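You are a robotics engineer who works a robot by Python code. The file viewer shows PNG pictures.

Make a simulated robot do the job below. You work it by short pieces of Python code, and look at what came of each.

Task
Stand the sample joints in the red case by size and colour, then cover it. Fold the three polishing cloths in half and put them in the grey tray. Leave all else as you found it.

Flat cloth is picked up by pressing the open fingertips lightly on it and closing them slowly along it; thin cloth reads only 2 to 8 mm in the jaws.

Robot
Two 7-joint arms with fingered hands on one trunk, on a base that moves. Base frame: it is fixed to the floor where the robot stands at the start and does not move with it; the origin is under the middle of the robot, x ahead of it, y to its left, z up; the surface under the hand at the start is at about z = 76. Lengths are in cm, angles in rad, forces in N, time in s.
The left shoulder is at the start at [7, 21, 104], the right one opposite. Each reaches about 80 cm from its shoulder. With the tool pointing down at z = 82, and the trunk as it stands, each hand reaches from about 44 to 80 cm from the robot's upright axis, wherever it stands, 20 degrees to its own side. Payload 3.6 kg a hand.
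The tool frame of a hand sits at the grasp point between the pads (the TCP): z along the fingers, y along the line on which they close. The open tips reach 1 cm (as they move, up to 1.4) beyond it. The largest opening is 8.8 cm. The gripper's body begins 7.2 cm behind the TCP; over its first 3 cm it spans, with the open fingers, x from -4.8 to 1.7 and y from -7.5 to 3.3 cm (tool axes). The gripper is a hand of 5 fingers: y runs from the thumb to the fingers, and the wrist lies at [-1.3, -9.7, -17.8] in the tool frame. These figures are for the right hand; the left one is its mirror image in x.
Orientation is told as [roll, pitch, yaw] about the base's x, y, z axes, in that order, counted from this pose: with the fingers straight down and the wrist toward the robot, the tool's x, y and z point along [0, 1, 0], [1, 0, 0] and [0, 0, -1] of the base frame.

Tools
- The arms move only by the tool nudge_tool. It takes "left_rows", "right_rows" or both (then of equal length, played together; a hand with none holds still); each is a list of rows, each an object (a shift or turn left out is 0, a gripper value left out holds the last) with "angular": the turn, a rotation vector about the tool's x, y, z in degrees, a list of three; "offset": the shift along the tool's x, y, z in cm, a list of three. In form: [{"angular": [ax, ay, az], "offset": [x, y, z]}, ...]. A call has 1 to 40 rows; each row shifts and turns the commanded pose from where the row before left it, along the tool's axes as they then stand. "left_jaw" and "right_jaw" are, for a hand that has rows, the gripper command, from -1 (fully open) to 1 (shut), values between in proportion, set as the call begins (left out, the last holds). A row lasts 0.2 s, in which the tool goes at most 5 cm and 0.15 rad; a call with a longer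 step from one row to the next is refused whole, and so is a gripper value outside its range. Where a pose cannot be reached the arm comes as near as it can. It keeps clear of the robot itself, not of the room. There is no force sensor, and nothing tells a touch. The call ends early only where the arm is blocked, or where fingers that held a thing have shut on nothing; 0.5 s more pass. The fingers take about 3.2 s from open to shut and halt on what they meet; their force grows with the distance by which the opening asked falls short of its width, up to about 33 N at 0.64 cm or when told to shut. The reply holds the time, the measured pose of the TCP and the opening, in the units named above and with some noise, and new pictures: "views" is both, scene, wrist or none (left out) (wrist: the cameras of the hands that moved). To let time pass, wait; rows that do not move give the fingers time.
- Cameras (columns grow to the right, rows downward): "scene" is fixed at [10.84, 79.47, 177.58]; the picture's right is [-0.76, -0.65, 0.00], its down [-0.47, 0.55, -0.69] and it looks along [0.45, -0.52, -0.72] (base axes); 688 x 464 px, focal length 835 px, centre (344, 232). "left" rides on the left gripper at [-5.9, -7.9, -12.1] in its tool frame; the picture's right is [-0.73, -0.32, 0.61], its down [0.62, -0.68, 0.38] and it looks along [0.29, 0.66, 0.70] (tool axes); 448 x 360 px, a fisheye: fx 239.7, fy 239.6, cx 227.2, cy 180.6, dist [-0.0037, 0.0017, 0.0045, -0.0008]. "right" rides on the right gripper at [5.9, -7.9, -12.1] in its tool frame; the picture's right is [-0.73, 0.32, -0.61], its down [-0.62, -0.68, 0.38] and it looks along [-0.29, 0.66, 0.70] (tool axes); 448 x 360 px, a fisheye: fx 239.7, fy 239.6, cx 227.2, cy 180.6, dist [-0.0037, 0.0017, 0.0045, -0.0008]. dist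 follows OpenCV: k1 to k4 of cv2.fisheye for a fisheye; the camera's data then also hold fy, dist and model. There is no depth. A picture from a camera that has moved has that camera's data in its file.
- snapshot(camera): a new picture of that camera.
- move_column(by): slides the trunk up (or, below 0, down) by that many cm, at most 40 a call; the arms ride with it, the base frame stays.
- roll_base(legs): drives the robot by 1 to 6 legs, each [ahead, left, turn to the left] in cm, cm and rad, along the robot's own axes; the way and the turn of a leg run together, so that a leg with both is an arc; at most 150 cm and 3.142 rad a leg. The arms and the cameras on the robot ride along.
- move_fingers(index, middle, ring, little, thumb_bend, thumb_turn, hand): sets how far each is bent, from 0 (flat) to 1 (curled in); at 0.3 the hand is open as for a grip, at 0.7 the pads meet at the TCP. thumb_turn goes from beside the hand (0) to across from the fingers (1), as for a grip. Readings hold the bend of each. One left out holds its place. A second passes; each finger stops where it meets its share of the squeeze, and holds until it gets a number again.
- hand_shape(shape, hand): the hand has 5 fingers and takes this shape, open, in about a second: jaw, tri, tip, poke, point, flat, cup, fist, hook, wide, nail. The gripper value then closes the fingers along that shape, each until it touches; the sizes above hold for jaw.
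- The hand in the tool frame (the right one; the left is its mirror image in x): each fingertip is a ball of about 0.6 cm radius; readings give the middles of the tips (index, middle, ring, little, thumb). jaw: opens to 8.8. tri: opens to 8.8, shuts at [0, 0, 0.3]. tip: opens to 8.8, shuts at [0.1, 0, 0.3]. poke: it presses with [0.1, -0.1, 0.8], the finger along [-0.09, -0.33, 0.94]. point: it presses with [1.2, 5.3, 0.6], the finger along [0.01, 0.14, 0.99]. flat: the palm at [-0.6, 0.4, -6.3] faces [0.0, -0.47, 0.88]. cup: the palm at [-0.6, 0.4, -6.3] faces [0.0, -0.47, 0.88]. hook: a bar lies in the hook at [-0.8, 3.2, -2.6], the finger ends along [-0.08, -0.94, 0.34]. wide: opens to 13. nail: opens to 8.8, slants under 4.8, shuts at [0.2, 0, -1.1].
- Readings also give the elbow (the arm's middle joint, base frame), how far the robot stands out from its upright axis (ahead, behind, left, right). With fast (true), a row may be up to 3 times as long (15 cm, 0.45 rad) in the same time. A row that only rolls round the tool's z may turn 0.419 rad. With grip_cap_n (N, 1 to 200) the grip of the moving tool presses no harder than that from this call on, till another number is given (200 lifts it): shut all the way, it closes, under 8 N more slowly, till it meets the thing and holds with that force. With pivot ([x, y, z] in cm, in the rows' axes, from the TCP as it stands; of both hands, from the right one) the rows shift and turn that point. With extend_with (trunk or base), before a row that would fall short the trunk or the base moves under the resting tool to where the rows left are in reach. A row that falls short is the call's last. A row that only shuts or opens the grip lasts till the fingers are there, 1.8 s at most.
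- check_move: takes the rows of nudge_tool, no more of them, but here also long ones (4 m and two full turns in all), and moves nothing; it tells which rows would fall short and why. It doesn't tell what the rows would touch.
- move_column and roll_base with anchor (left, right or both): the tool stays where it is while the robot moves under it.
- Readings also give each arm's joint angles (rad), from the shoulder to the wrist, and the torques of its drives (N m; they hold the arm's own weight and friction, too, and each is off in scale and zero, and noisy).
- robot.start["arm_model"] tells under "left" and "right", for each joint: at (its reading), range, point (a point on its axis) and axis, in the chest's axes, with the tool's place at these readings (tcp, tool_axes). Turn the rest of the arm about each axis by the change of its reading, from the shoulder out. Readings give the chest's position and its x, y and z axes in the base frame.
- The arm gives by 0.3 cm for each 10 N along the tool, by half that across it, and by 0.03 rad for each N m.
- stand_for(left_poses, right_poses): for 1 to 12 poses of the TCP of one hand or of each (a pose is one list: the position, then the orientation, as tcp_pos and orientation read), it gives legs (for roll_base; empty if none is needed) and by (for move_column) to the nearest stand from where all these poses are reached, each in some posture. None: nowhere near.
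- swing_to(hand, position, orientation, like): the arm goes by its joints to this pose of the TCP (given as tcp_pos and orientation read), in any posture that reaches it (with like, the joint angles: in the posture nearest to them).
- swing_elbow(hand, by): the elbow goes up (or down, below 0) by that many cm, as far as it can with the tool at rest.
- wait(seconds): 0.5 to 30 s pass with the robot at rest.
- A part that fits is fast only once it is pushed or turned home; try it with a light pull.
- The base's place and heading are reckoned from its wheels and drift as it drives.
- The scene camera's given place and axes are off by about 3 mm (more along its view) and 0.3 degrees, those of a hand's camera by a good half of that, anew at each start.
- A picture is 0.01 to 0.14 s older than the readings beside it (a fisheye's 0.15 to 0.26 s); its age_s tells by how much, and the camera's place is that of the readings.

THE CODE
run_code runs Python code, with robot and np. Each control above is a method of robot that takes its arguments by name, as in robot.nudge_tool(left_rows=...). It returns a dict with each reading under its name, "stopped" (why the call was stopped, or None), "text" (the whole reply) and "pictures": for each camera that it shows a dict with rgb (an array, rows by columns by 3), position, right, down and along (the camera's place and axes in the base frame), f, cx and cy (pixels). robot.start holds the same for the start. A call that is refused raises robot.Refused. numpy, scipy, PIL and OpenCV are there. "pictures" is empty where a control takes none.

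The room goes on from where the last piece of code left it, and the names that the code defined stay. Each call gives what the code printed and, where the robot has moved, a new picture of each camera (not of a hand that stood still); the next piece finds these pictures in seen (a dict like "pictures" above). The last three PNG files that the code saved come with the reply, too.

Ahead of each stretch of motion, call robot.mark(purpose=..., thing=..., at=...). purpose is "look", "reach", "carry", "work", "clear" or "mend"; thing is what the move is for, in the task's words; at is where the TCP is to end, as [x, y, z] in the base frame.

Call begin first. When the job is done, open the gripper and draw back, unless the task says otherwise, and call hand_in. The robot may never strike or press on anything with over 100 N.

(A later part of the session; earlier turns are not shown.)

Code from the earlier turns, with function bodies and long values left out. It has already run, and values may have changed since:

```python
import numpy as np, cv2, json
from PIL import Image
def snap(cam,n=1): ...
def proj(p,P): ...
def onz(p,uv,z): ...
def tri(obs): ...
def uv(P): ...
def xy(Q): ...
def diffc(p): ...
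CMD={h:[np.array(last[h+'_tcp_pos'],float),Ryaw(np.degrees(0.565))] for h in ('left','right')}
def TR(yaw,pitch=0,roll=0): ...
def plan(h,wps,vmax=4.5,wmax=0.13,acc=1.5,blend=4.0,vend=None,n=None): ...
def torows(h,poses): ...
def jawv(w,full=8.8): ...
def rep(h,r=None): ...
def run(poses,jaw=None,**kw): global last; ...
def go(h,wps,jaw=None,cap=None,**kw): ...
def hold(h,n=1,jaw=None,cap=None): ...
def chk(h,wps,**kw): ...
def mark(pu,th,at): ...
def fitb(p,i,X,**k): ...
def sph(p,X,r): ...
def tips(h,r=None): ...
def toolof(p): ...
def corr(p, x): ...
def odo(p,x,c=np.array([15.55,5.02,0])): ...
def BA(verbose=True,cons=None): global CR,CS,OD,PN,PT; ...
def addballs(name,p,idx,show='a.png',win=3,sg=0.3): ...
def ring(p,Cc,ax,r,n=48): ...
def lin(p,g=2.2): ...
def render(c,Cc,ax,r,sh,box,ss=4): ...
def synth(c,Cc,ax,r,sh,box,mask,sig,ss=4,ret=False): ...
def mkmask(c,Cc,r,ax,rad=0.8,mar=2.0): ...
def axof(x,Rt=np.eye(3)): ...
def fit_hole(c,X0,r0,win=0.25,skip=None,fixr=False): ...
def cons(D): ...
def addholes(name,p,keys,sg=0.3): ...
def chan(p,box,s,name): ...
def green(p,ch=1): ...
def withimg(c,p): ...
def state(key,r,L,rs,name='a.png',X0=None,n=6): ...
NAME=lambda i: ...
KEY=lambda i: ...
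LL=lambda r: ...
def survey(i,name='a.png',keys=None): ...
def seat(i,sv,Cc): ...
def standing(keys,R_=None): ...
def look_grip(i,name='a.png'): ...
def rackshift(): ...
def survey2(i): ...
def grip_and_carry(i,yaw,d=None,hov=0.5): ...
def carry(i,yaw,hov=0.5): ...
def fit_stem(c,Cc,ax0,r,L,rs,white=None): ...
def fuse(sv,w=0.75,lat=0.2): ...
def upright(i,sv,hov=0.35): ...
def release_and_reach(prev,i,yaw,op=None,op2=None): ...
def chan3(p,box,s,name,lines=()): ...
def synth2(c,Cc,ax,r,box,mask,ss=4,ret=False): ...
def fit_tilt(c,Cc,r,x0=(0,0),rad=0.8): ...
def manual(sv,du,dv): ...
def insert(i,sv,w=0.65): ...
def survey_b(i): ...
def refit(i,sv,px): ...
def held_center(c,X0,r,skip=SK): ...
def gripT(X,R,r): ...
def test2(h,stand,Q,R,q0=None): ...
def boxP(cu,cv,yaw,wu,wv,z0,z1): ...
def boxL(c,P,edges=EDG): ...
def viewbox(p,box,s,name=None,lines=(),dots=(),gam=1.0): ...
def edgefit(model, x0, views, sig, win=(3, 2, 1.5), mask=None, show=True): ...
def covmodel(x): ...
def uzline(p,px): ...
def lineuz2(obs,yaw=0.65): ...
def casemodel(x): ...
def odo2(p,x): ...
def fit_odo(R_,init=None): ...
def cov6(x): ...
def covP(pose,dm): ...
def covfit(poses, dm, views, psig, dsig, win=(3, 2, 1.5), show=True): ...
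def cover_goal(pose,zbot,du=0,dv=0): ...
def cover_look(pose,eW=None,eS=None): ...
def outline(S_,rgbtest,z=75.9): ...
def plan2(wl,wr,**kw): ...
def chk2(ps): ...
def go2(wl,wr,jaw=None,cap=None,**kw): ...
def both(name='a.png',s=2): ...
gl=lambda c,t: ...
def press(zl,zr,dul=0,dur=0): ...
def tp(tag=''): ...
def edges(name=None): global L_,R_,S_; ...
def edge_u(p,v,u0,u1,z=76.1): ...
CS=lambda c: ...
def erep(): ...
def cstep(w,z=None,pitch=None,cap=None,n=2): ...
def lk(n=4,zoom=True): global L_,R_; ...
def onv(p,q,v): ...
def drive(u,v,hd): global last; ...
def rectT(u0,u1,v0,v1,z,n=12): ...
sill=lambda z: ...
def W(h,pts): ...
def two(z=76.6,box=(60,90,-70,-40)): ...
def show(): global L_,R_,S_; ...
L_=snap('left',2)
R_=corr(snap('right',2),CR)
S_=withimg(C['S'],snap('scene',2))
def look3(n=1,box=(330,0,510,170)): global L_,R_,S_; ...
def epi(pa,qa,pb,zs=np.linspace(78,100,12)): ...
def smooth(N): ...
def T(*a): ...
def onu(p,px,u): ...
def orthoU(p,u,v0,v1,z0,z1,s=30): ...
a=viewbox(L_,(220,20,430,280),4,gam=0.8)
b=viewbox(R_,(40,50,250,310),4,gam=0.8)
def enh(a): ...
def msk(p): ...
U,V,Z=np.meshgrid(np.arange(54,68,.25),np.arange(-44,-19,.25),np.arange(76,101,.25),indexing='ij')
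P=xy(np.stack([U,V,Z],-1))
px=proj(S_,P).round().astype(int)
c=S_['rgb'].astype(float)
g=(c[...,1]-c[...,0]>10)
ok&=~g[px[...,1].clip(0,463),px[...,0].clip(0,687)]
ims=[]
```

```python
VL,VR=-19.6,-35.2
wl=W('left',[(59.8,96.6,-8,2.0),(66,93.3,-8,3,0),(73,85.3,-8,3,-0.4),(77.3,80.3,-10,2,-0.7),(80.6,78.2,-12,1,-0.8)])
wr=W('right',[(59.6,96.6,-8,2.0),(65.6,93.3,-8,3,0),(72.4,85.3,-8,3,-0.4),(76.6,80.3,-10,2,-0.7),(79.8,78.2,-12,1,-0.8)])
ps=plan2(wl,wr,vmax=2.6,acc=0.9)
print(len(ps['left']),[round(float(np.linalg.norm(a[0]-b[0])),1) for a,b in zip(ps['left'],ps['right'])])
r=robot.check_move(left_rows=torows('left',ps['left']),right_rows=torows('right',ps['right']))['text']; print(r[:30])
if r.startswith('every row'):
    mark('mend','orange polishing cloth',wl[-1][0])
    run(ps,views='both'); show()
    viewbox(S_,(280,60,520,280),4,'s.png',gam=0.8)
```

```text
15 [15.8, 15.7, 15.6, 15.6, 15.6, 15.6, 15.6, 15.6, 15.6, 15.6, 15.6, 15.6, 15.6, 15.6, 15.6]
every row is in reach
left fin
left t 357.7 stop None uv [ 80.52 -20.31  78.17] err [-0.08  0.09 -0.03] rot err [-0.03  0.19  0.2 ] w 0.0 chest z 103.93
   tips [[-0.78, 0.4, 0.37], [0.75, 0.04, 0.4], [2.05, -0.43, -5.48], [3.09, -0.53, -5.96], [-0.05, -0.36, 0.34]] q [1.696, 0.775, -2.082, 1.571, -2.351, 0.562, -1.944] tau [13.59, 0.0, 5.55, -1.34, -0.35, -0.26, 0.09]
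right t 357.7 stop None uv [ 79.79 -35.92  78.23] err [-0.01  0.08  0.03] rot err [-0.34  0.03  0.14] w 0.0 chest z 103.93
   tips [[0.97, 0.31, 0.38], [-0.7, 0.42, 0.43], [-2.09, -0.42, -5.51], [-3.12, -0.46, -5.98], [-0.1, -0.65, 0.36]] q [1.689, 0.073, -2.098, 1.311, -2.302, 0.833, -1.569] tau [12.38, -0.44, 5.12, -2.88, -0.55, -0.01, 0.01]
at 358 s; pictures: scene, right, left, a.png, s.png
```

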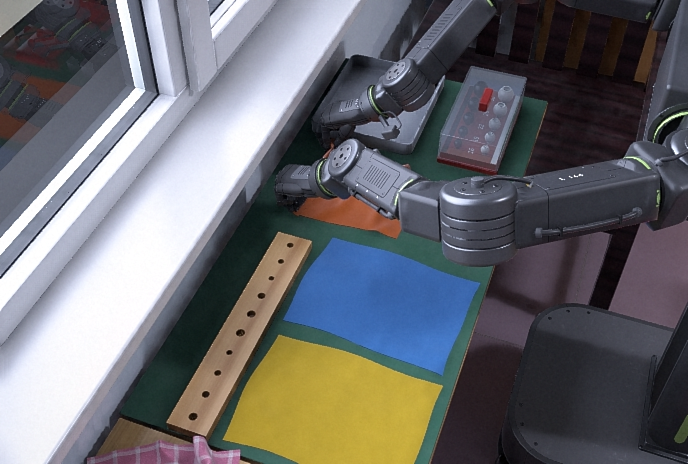

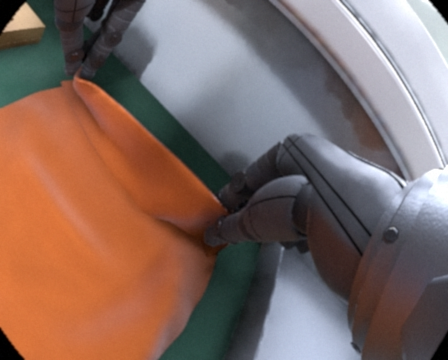

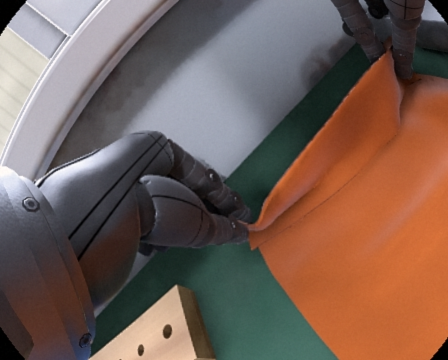

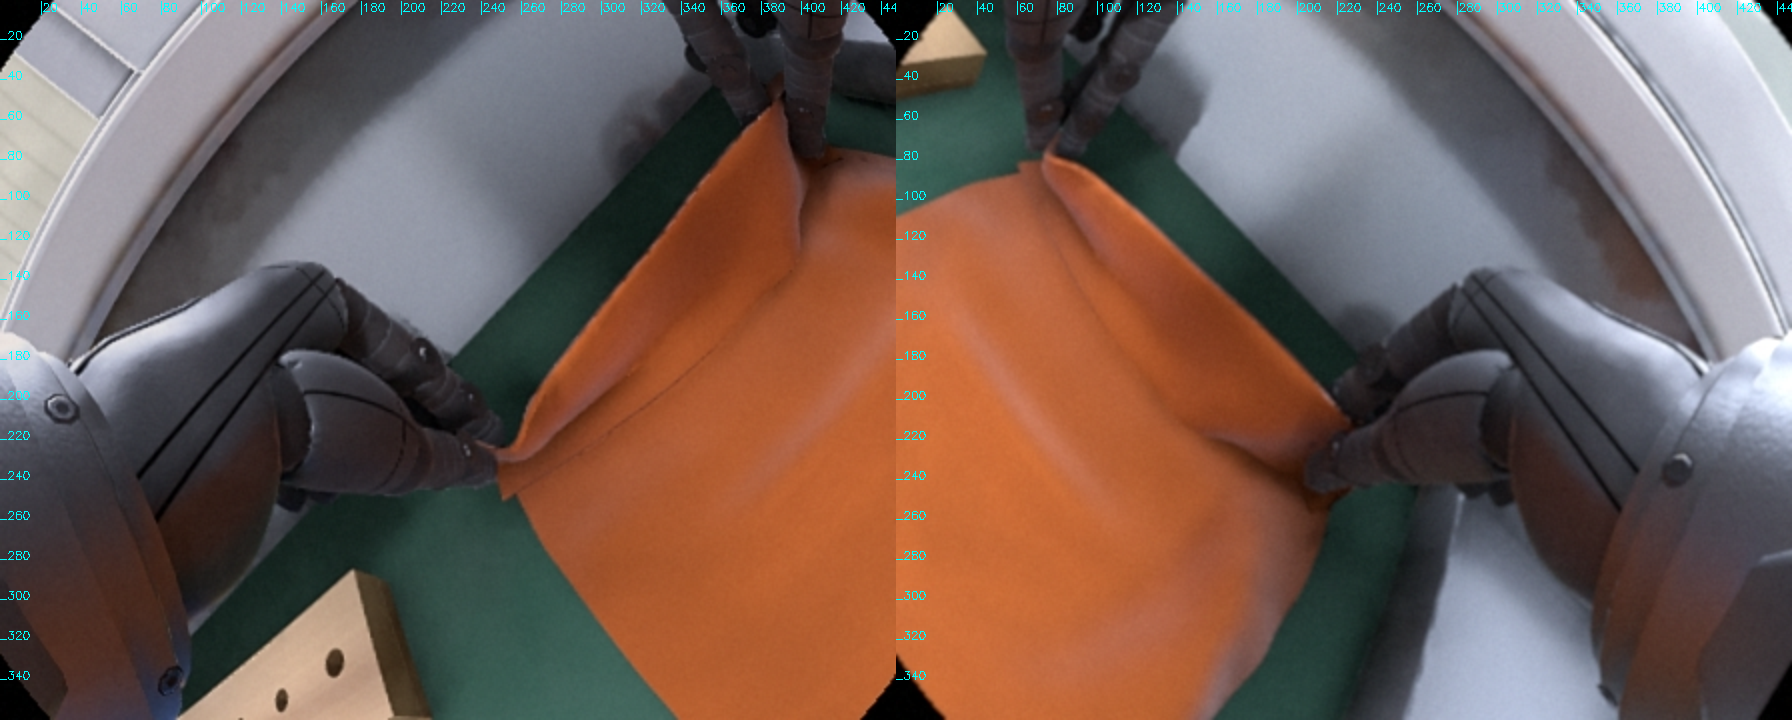

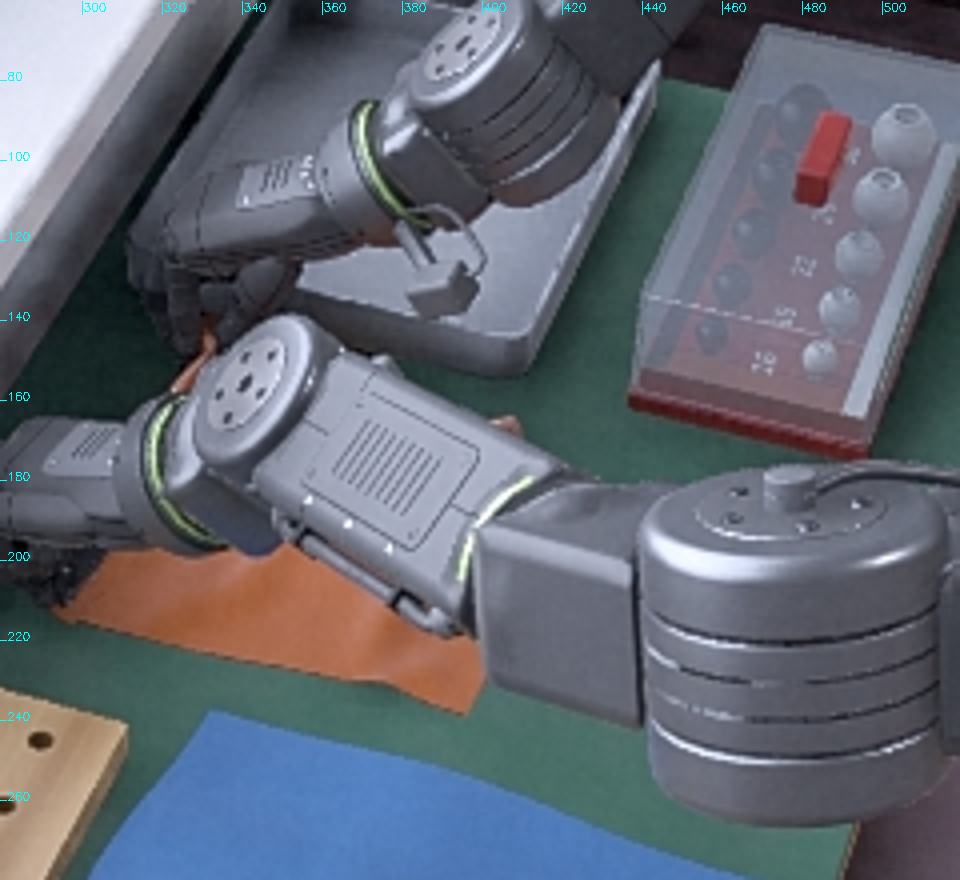

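```python
look3(2,box=(280,100,440,260))
two(76.1,(58,86,-44,-16))
for px in [(396.5,238.5),(408,165),(402,165),(293,214)]: print(px,np.round(uv(onz(S_,px,76.0)),2))
T((L_,(250,250)),(R_,(60,82)))
T((L_,(419,80)),(R_,(207,257)))
```

```text
(396.5, 238.5) [ 62.42 -21.22  76.  ]
(408, 165) [ 66.28 -39.47  76.  ]
(402, 165) [ 67.3  -39.07  76.  ]
(293, 214) [ 80.88 -20.32  76.  ]
[ 80.83 -19.06  75.11] ([array([0.5, 0.6]), array([ 0.6, -0.4])],)
[ 79.02 -37.22  76.02] ([array([0.2, 0.3]), array([ 0.3, -0.3])],)
at 358 s; pictures: a.png, s.png, c.png
```

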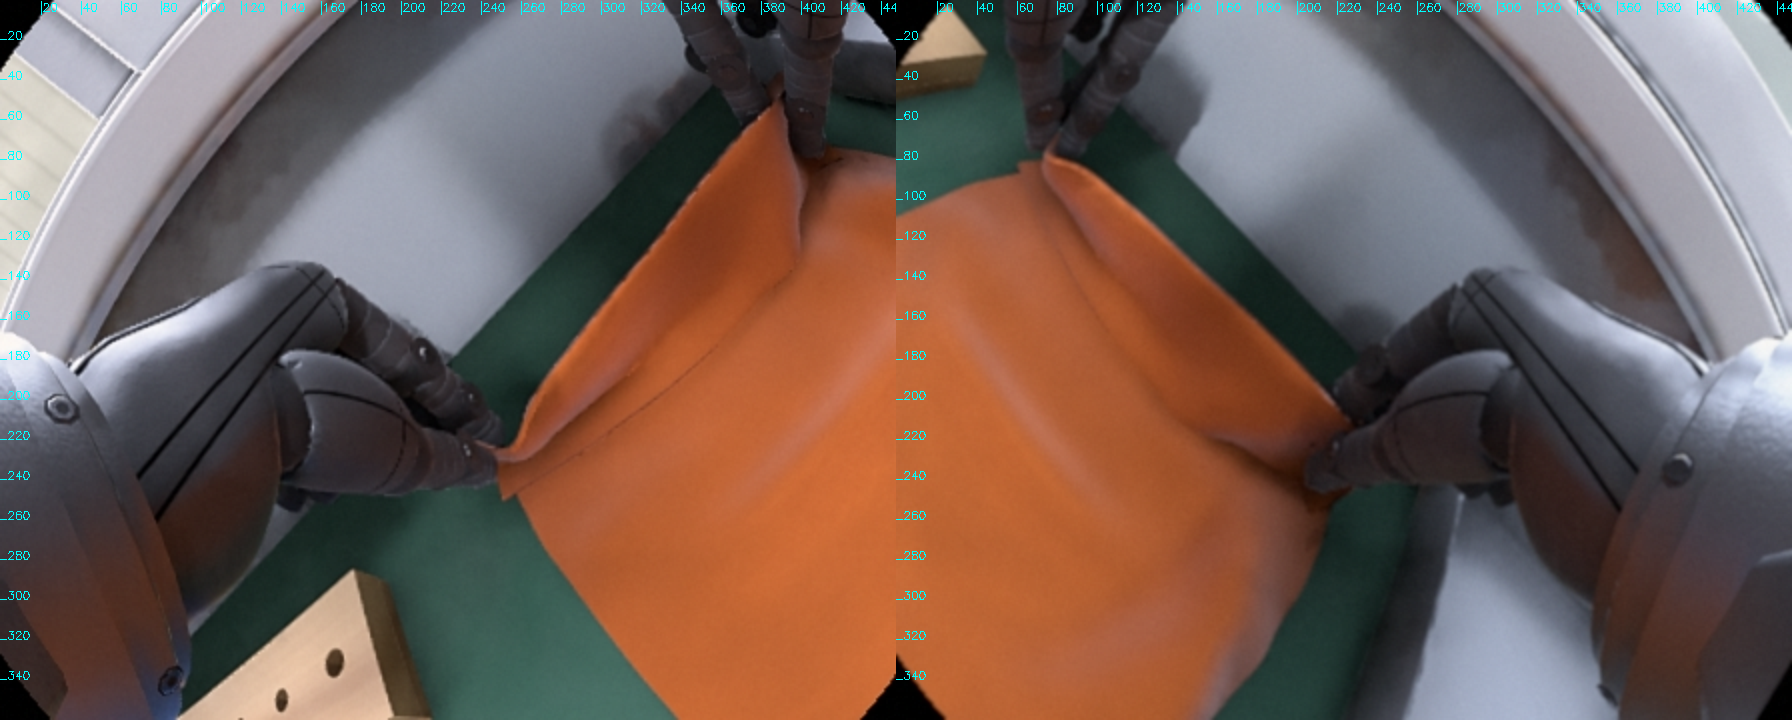

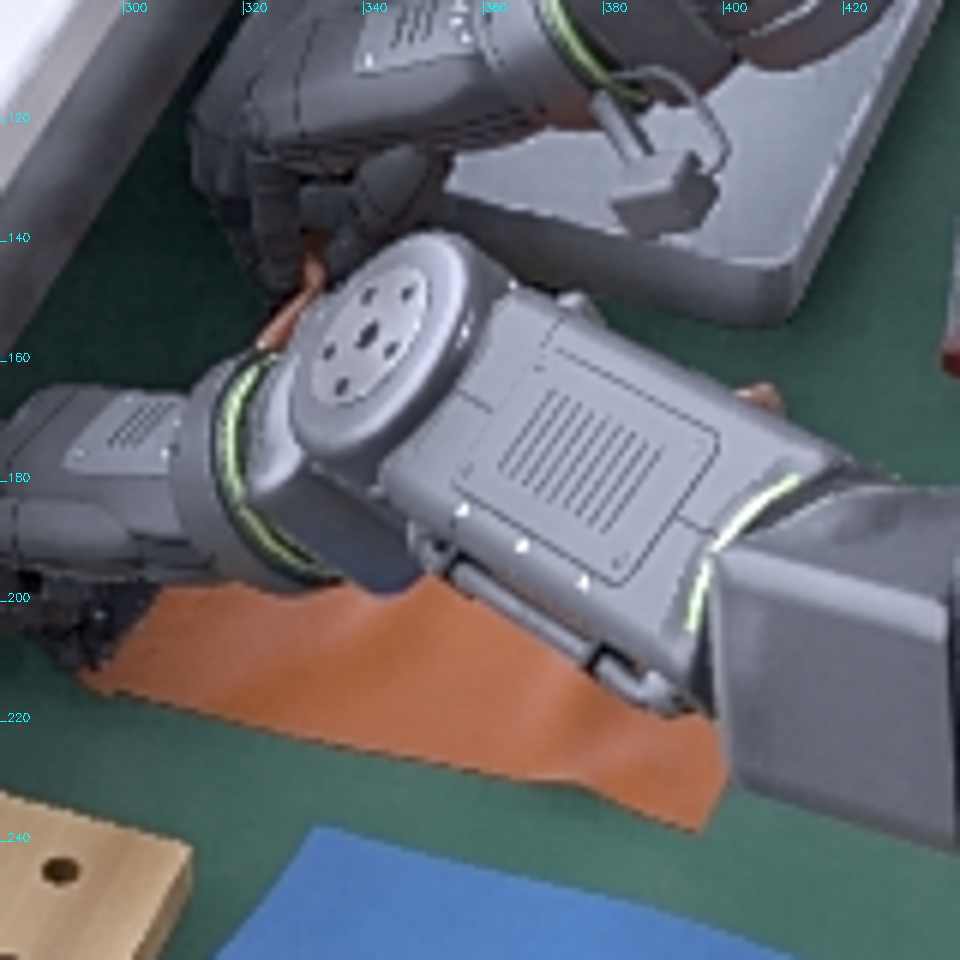

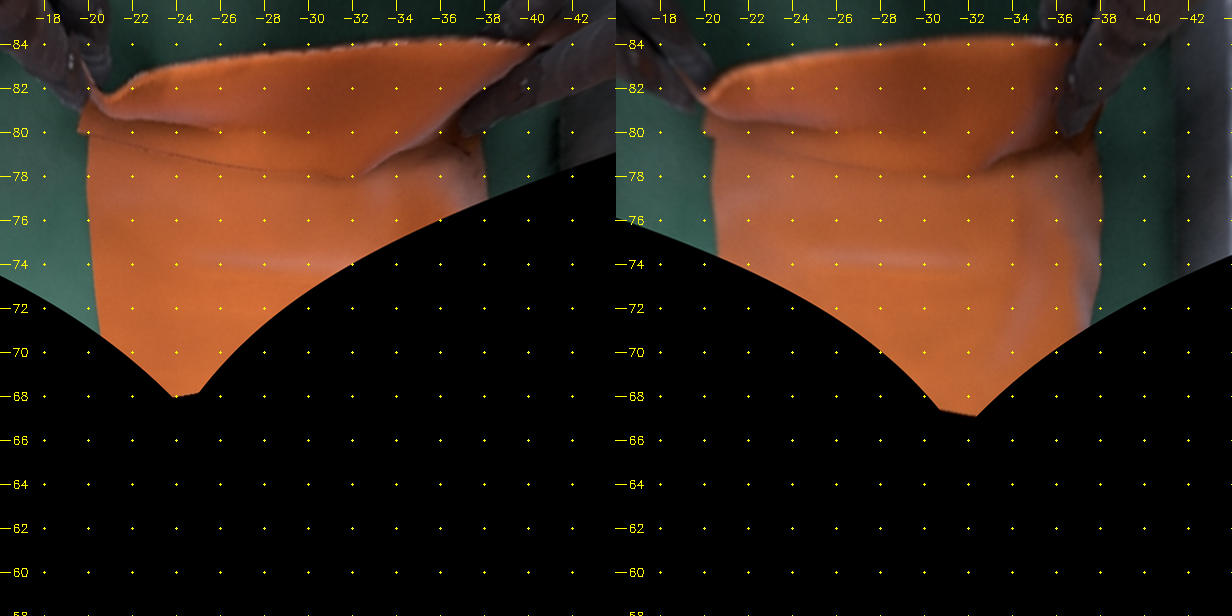

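```python
VL,VR=-20.4,-36.0
pre={h:[tuple(CMD[h])]*3 for h in CMD}
wl=W('left',[(83.0,78.3,-12,1.0),(82.2,80.6,-12,1.2),(78.0,81.5,-6,2.5,-0.8),(73.5,85.5,4,1,-2.0)])
wr=W('right',[(82.6,78.3,-12,1.0),(81.8,80.7,-12,1.2),(77.8,81.7,-6,2.5,0),(73.5,85.5,4,1,-0.3)])
ps=plan2(wl,wr,vmax=1.6,acc=0.4,vend=0.9)
ps={h:pre[h]+ps[h] for h in ps}
print(len(ps['left']))
r=robot.check_move(left_rows=torows('left',ps['left']),right_rows=torows('right',ps['right']))['text']; print(r[:30])
if r.startswith('every row'):
    mark('mend','orange polishing cloth',wl[-1][0])
    run(ps,jawv(4.4))
    look3(2,box=(280,100,440,260)); two(76.1,(58,88,-44,-16)); tp()
```

```text
15
every row is in reach
left fin
left t 362.1 stop None uv [ 73.46 -22.33  85.54] err [-0.04  0.07  0.04] rot err [-0.15 -0.13  0.04] w 4.3 chest z 103.85
   tips [[-0.72, 2.84, 0.41], [0.68, 2.75, 0.39], [2.09, -0.59, -4.64], [3.06, -0.72, -5.2], [-0.02, -2.93, 0.19]] q [2.0, 0.784, -2.15, 1.758, -1.782, 0.845, -2.234] tau [13.34, -1.32, 5.14, -1.68, -0.3, -0.21, 0.05]
right t 362.1 stop None uv [ 73.48 -36.16  85.51] err [-0.02  0.14  0.01] rot err [ 0.05 -0.09  0.02] w 4.41 chest z 103.85
   tips [[0.7, 2.8, 0.28], [-0.78, 2.9, 0.27], [-2.11, -0.57, -4.65], [-2.9, -0.62, -5.22], [0.02, -2.84, 0.32]] q [1.866, 0.138, -1.967, 1.447, -1.803, 1.026, -1.871] tau [11.72, 0.94, 5.76, -3.5, -0.32, -0.11, -0.02]
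left w 4.3 bend [0.5, 0.5, 0.95, 0.96, 0.5, 1.0] | idx [ 76.1  -23.53  84.94] mid [ 76.26 -22.13  84.96] th [ 70.57 -21.84  85.55] | tool z [0.41 0.39 0.19] y [ 2.84  2.75 -2.93]
right w 4.41 bend [0.5, 0.5, 0.95, 0.97, 0.5, 1.0] | idx [ 76.09 -34.99  85.04] mid [ 76.45 -36.43  85.04] th [ 70.67 -36.64  85.38] | tool z [0.28 0.27 0.32] y [ 2.8   2.9  -2.84]
at 362 s; pictures: scene, right, left, a.png, s.png, c.png
```

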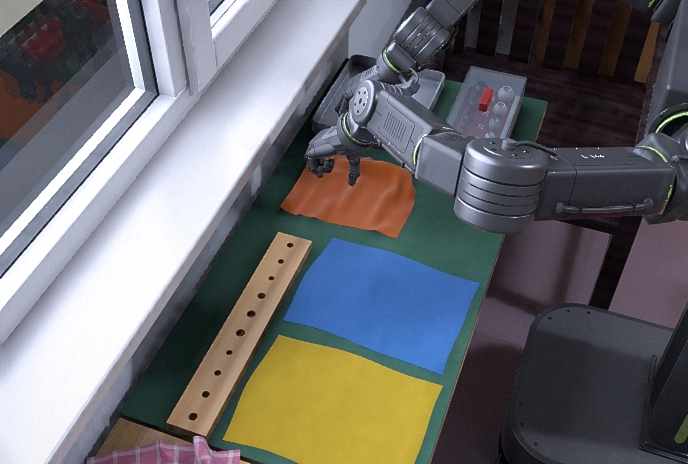

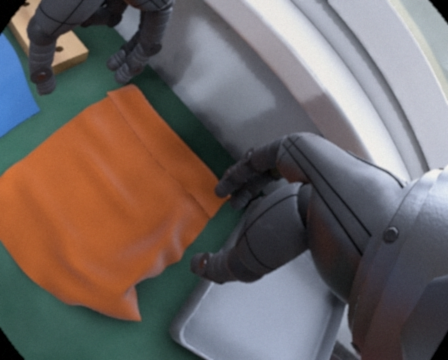

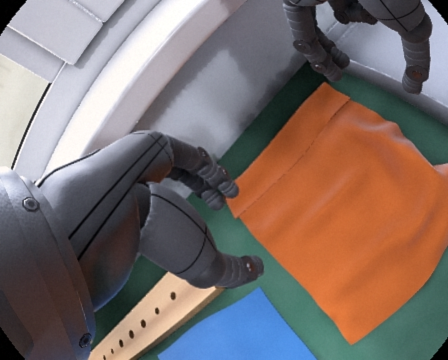

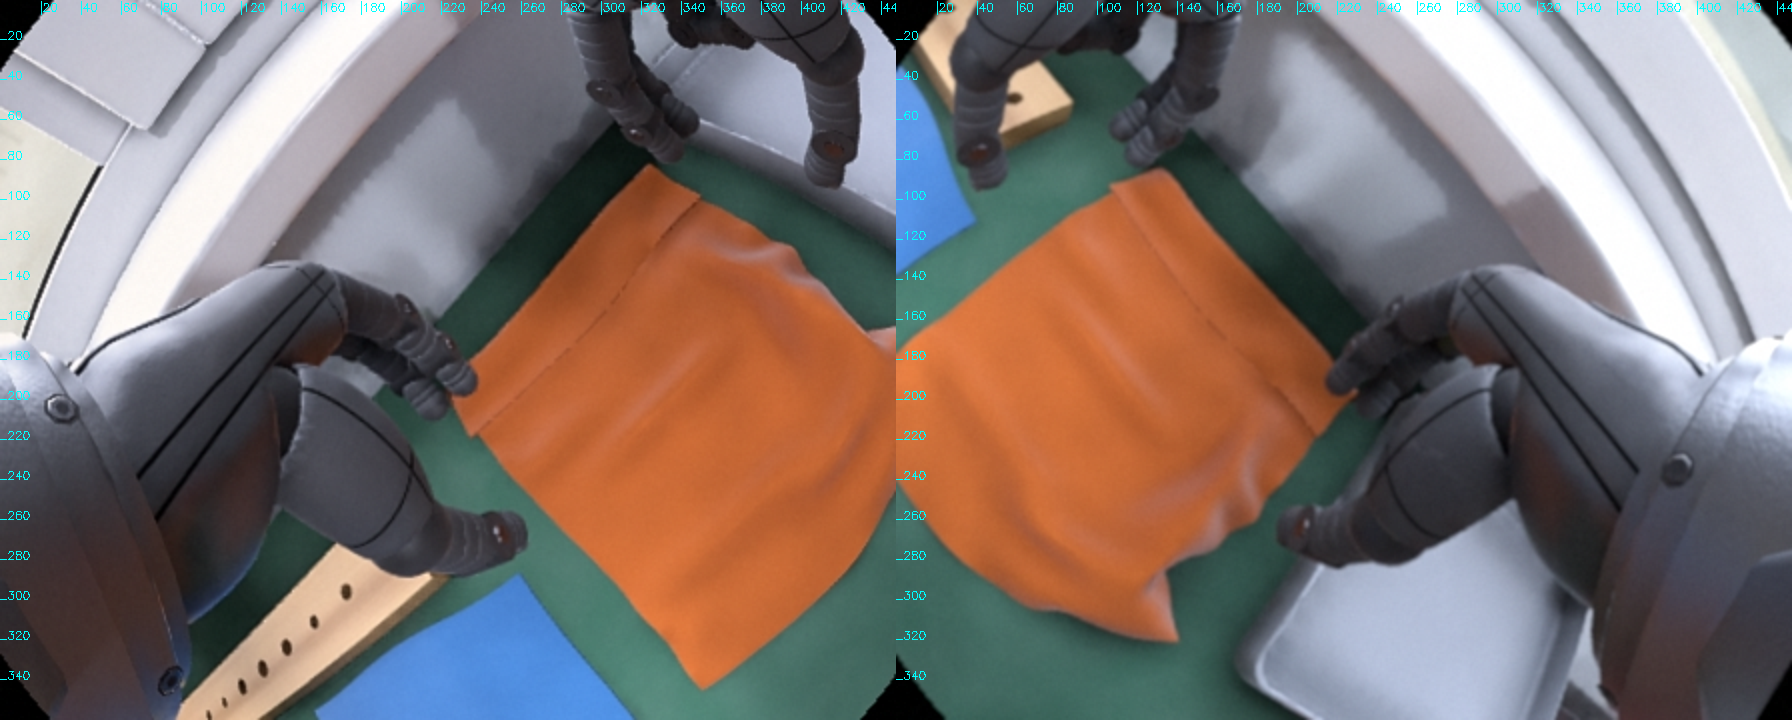

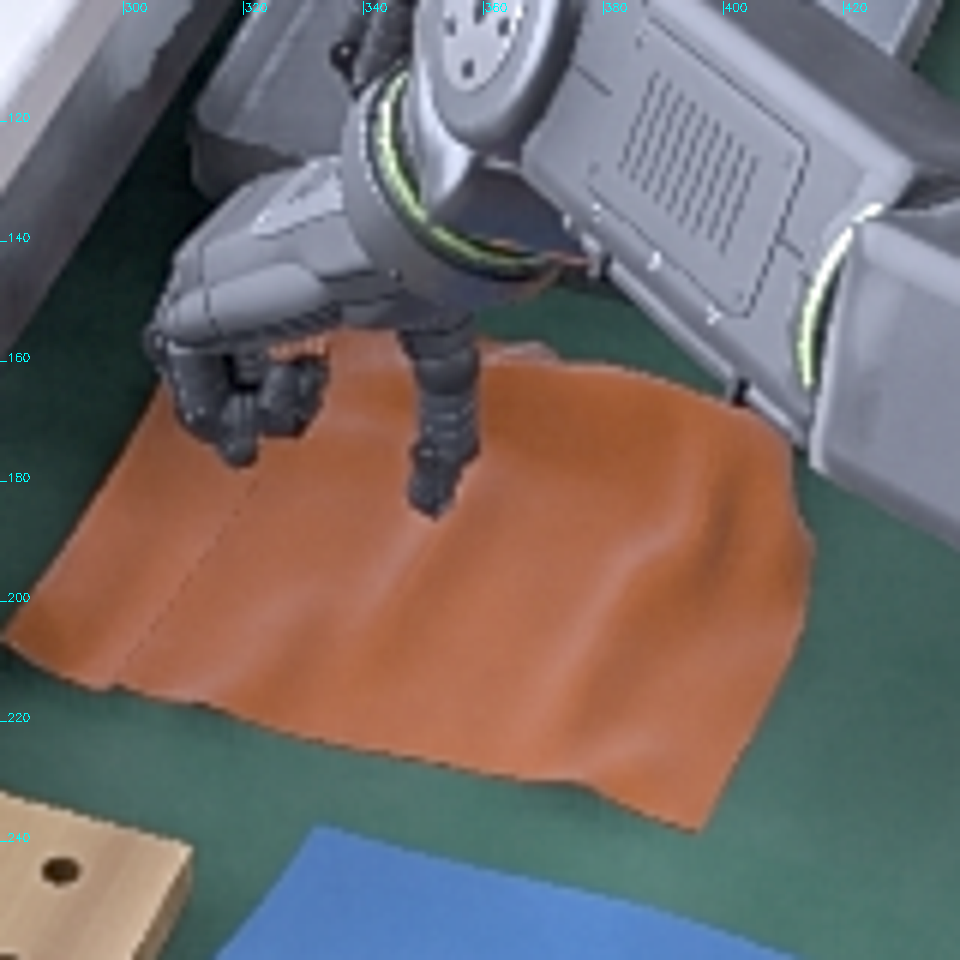

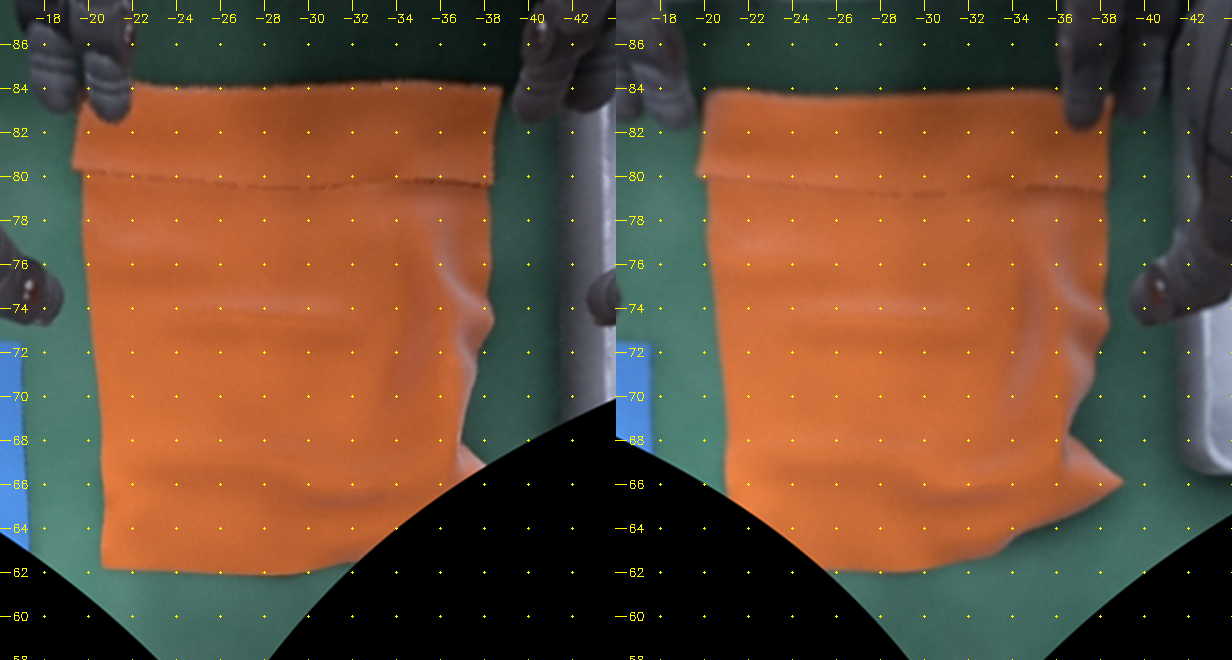

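```python
T((R_,(136,286)),(L_,(432,167)))
T((R_,(140,322)),(S_,(408,170)))
T((R_,(178,262)),(L_,(393,122)))
T((R_,(178,262)),(S_,(369,157)))
for px in [(370,160),(380,160.5),(390,163),(400,167),(408,171),(411,176)]:
    print(px,[np.round(onv(S_,px,v),1) for v in (-34,-35,-36,-37)])
a=viewbox(L_,(320,80,448,208),7); b=viewbox(R_,(90,205,218,333),7)
Image.fromarray(np.hstack([enh(a),enh(b)])).save('b.png')
```

```text
[ 68.05 -36.61  76.55] ([array([-1.9,  1.7]), array([-1.7, -1.9])],)
[ 66.07 -39.53  74.8 ] ([array([ 0.4, -1.4]), array([ 0.8, -0. ])],)
[ 73.43 -38.52  75.85] ([array([ 2.1, -3. ]), array([3. , 1.9])],)
[ 73.15 -38.36  76.49] ([array([ 2.1, -2.4]), array([1.6, 0.8])],)
(370, 160) [array([ 71.8, -34. ,  80. ]), array([ 72.1, -35. ,  79. ]), array([ 72.5, -36. ,  78.1]), array([ 72.8, -37. ,  77.2])]
(380, 160.5) [array([ 69.9, -34. ,  80.4]), array([ 70.3, -35. ,  79.5]), array([ 70.6, -36. ,  78.6]), array([ 70.9, -37. ,  77.7])]
(390, 163) [array([ 68.1, -34. ,  80.4]), array([ 68.4, -35. ,  79.5]), array([ 68.7, -36. ,  78.6]), array([ 69. , -37. ,  77.7])]
(400, 167) [array([ 66.2, -34. ,  80.1]), array([ 66.5, -35. ,  79.2]), array([ 66.8, -36. ,  78.2]), array([ 67.1, -37. ,  77.3])]
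(408, 171) [array([ 64.7, -34. ,  79.6]), array([ 65. , -35. ,  78.7]), array([ 65.3, -36. ,  77.8]), array([ 65.5, -37. ,  76.9])]
(411, 176) [array([ 64.1, -34. ,  78.7]), array([ 64.4, -35. ,  77.7]), array([ 64.6, -36. ,  76.8]), array([ 64.9, -37. ,  75.8])]
at 362 s; pictures: b.png
```

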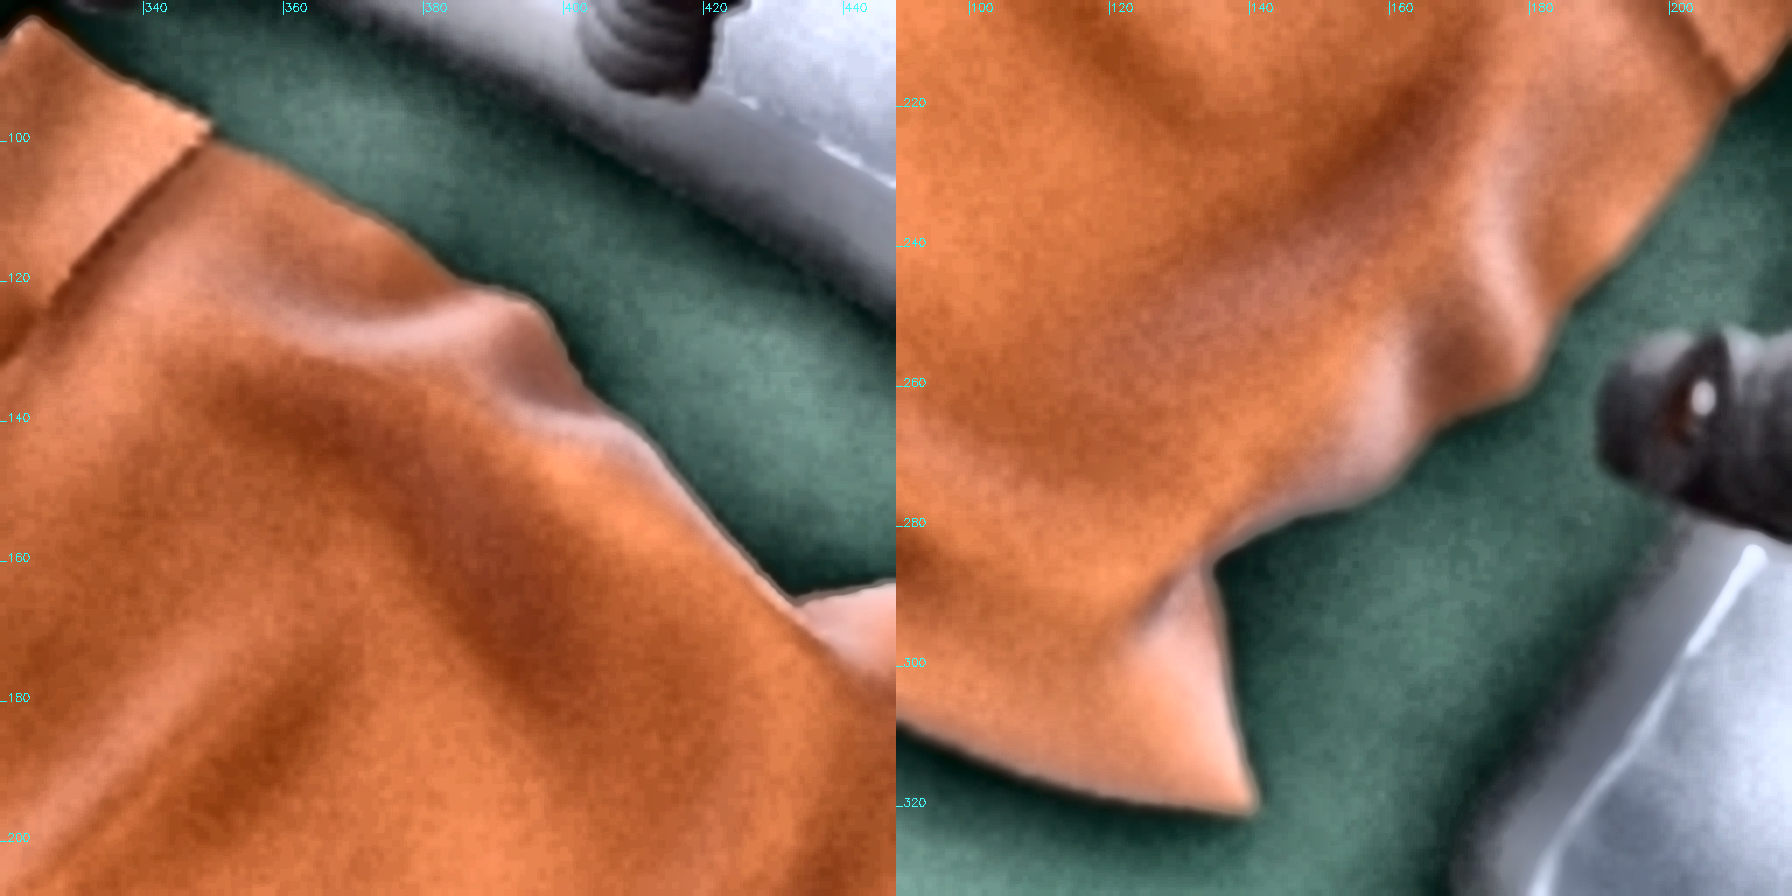

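```python
Rr=TR(10,-12); th=np.array([0.02,-2.84,0.32])
def tcp_for(tip,R=Rr): return xy(tip)-R@th
a=tcp_for([66.0,-37.5,76.68]); b=tcp_for([62.8,-38.8,76.68]); print(uv(a),uv(b))
p1=plan('right',[(a+[0,0,2.6],Rr,2.0),(a,Rr)],vmax=2.8,acc=1.0,vend=0.45)
mark('mend','orange polishing cloth',b)
run({'right':p1}); tp()
```

```text
[ 68.67 -37.05  77.58] [ 65.47 -38.35  77.58]
right t 364.1 stop None uv [ 68.6  -36.96  77.76] err [-0.08  0.09  0.18] rot err [ 0.16 -0.28 -0.09] w 4.38 chest z 103.89
   tips [[0.7, 2.8, 0.28], [-0.78, 2.9, 0.27], [-2.11, -0.57, -4.65], [-2.9, -0.62, -5.22], [-0.21, -2.96, 0.3]] q [1.73, 0.194, -2.091, 1.826, -2.506, 1.136, -1.255] tau [9.09, -1.07, 4.38, -1.66, -0.15, -0.04, -0.11]
left w 4.3 bend [0.5, 0.5, 0.95, 0.96, 0.5, 1.0] | idx [ 76.02 -23.52  84.98] mid [ 76.17 -22.13  85.  ] th [ 70.48 -21.84  85.57] | tool z [0.41 0.39 0.19] y [ 2.84  2.75 -2.93]
right w 4.38 bend [0.5, 0.5, 0.95, 0.97, 0.5, 1.0] | idx [ 71.23 -35.79  78.08] mid [ 71.58 -37.23  78.11] th [ 65.85 -37.65  76.84] | tool z [0.28 0.27 0.3 ] y [ 2.8   2.9  -2.96]
at 364 s; pictures: scene, right
```

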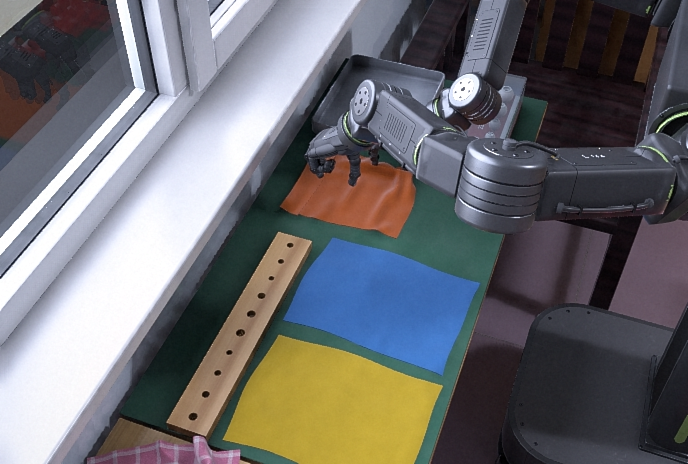

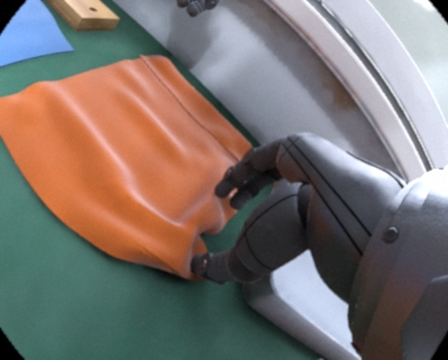

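```python
b2=b+[0,0,0.04]
p1=plan('right',[(b2,Rr)],vmax=0.9,acc=0.5)
sv=list(CMD['right']); CMD['right']=list(p1[-1])
p2=plan('right',[(b2+[0,0,3.2],Rr,2.0),(xy([73.5,-36.3,82.5]),TR(10,0))],vmax=2.8,acc=0.9)
CMD['right']=sv
run({'right':p1+[p1[-1]]+p2})
look3(2,box=(280,100,440,260)); two(76.1,(58,88,-44,-16))
```

```text
right t 367.3 stop None uv [ 73.45 -36.22  82.56] err [-0.05  0.08  0.06] rot err [-0.16  0.04 -0.09] w 4.38 chest z 103.88
   tips [[0.7, 2.8, 0.28], [-0.78, 2.9, 0.27], [-2.11, -0.57, -4.65], [-2.9, -0.62, -5.22], [0.04, -2.84, 0.19]] q [1.803, 0.152, -1.984, 1.504, -1.99, 1.007, -1.738] tau [11.77, 0.5, 5.51, -2.87, -0.29, -0.08, 0.0]
at 367 s; pictures: scene, right, a.png, s.png, c.png
```

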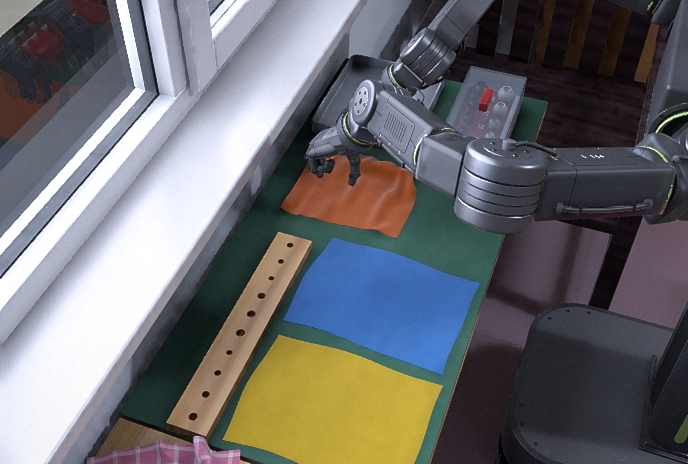

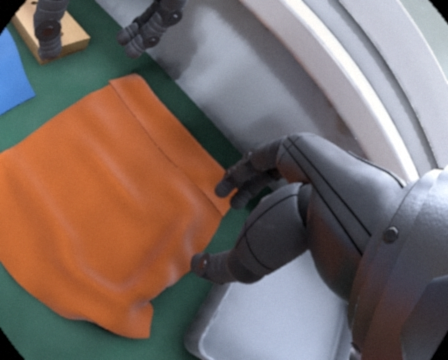

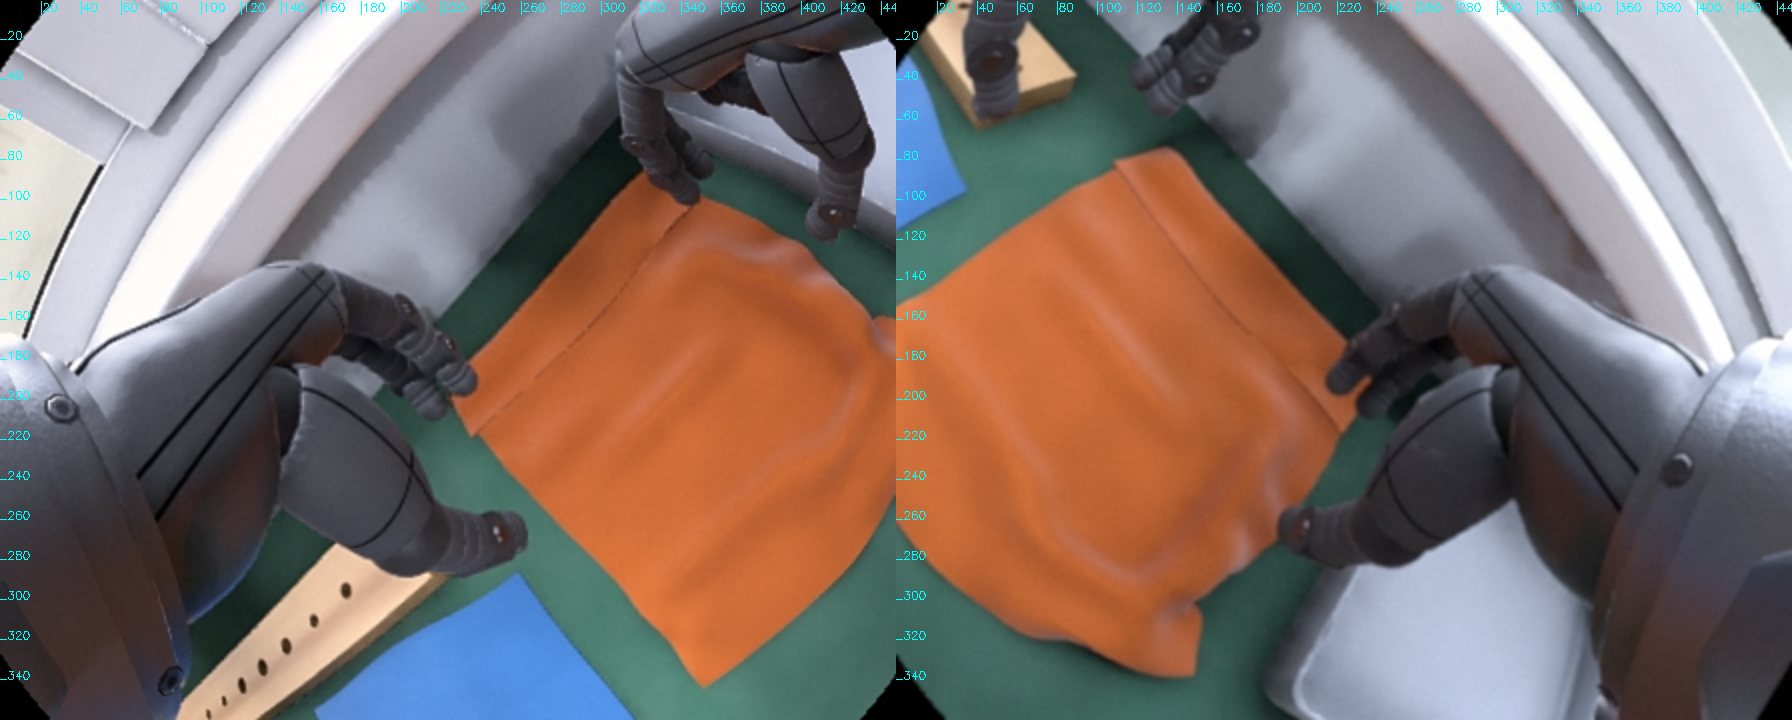

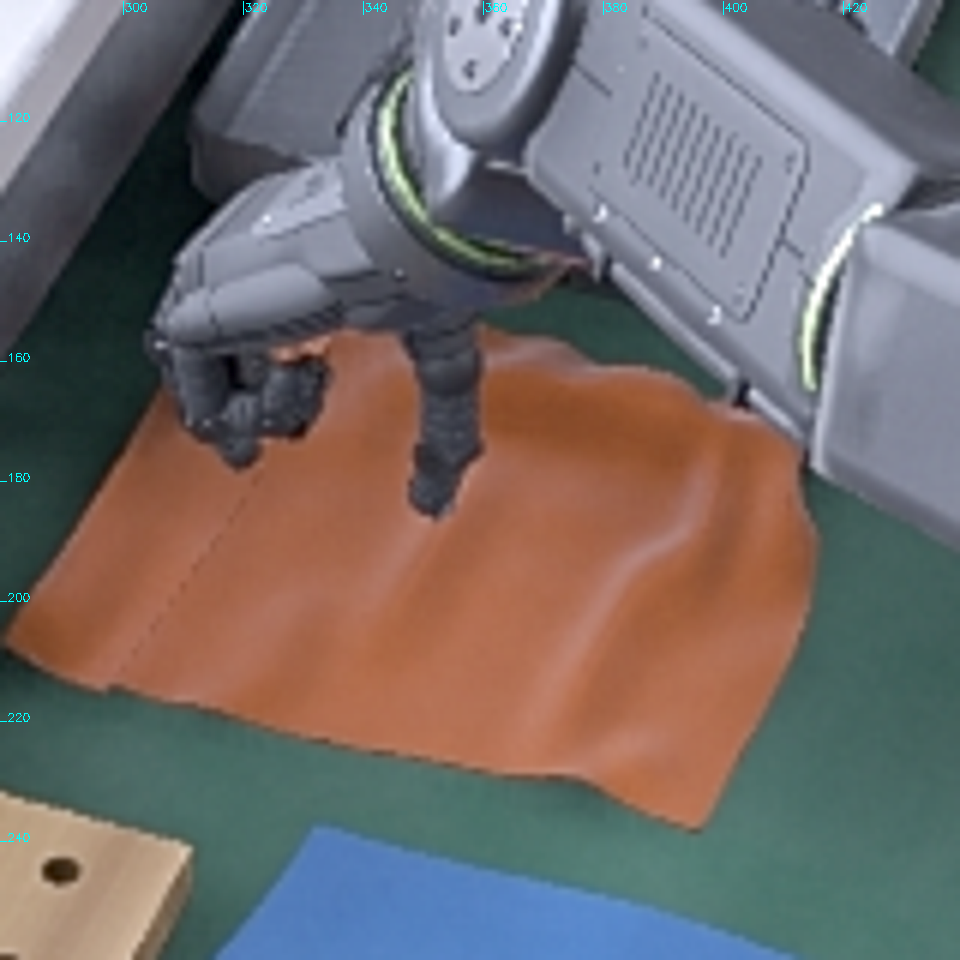

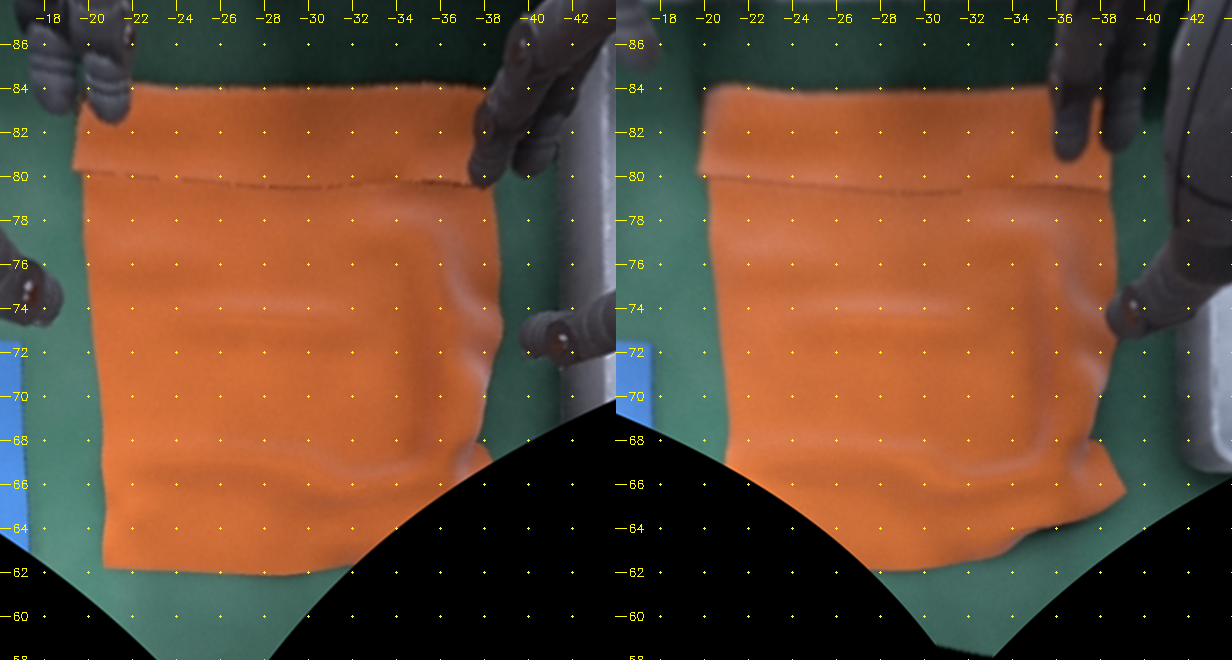

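```python
R4=corr(snap('right',6),CR); L4=snap('left',6)
a=viewbox(L4,(320,80,448,208),7); b=viewbox(R4,(95,215,223,343),7)
Image.fromarray(np.hstack([enh(a),enh(b)])).save('b.png')
```

```text
at 367 s; pictures: b.png
```

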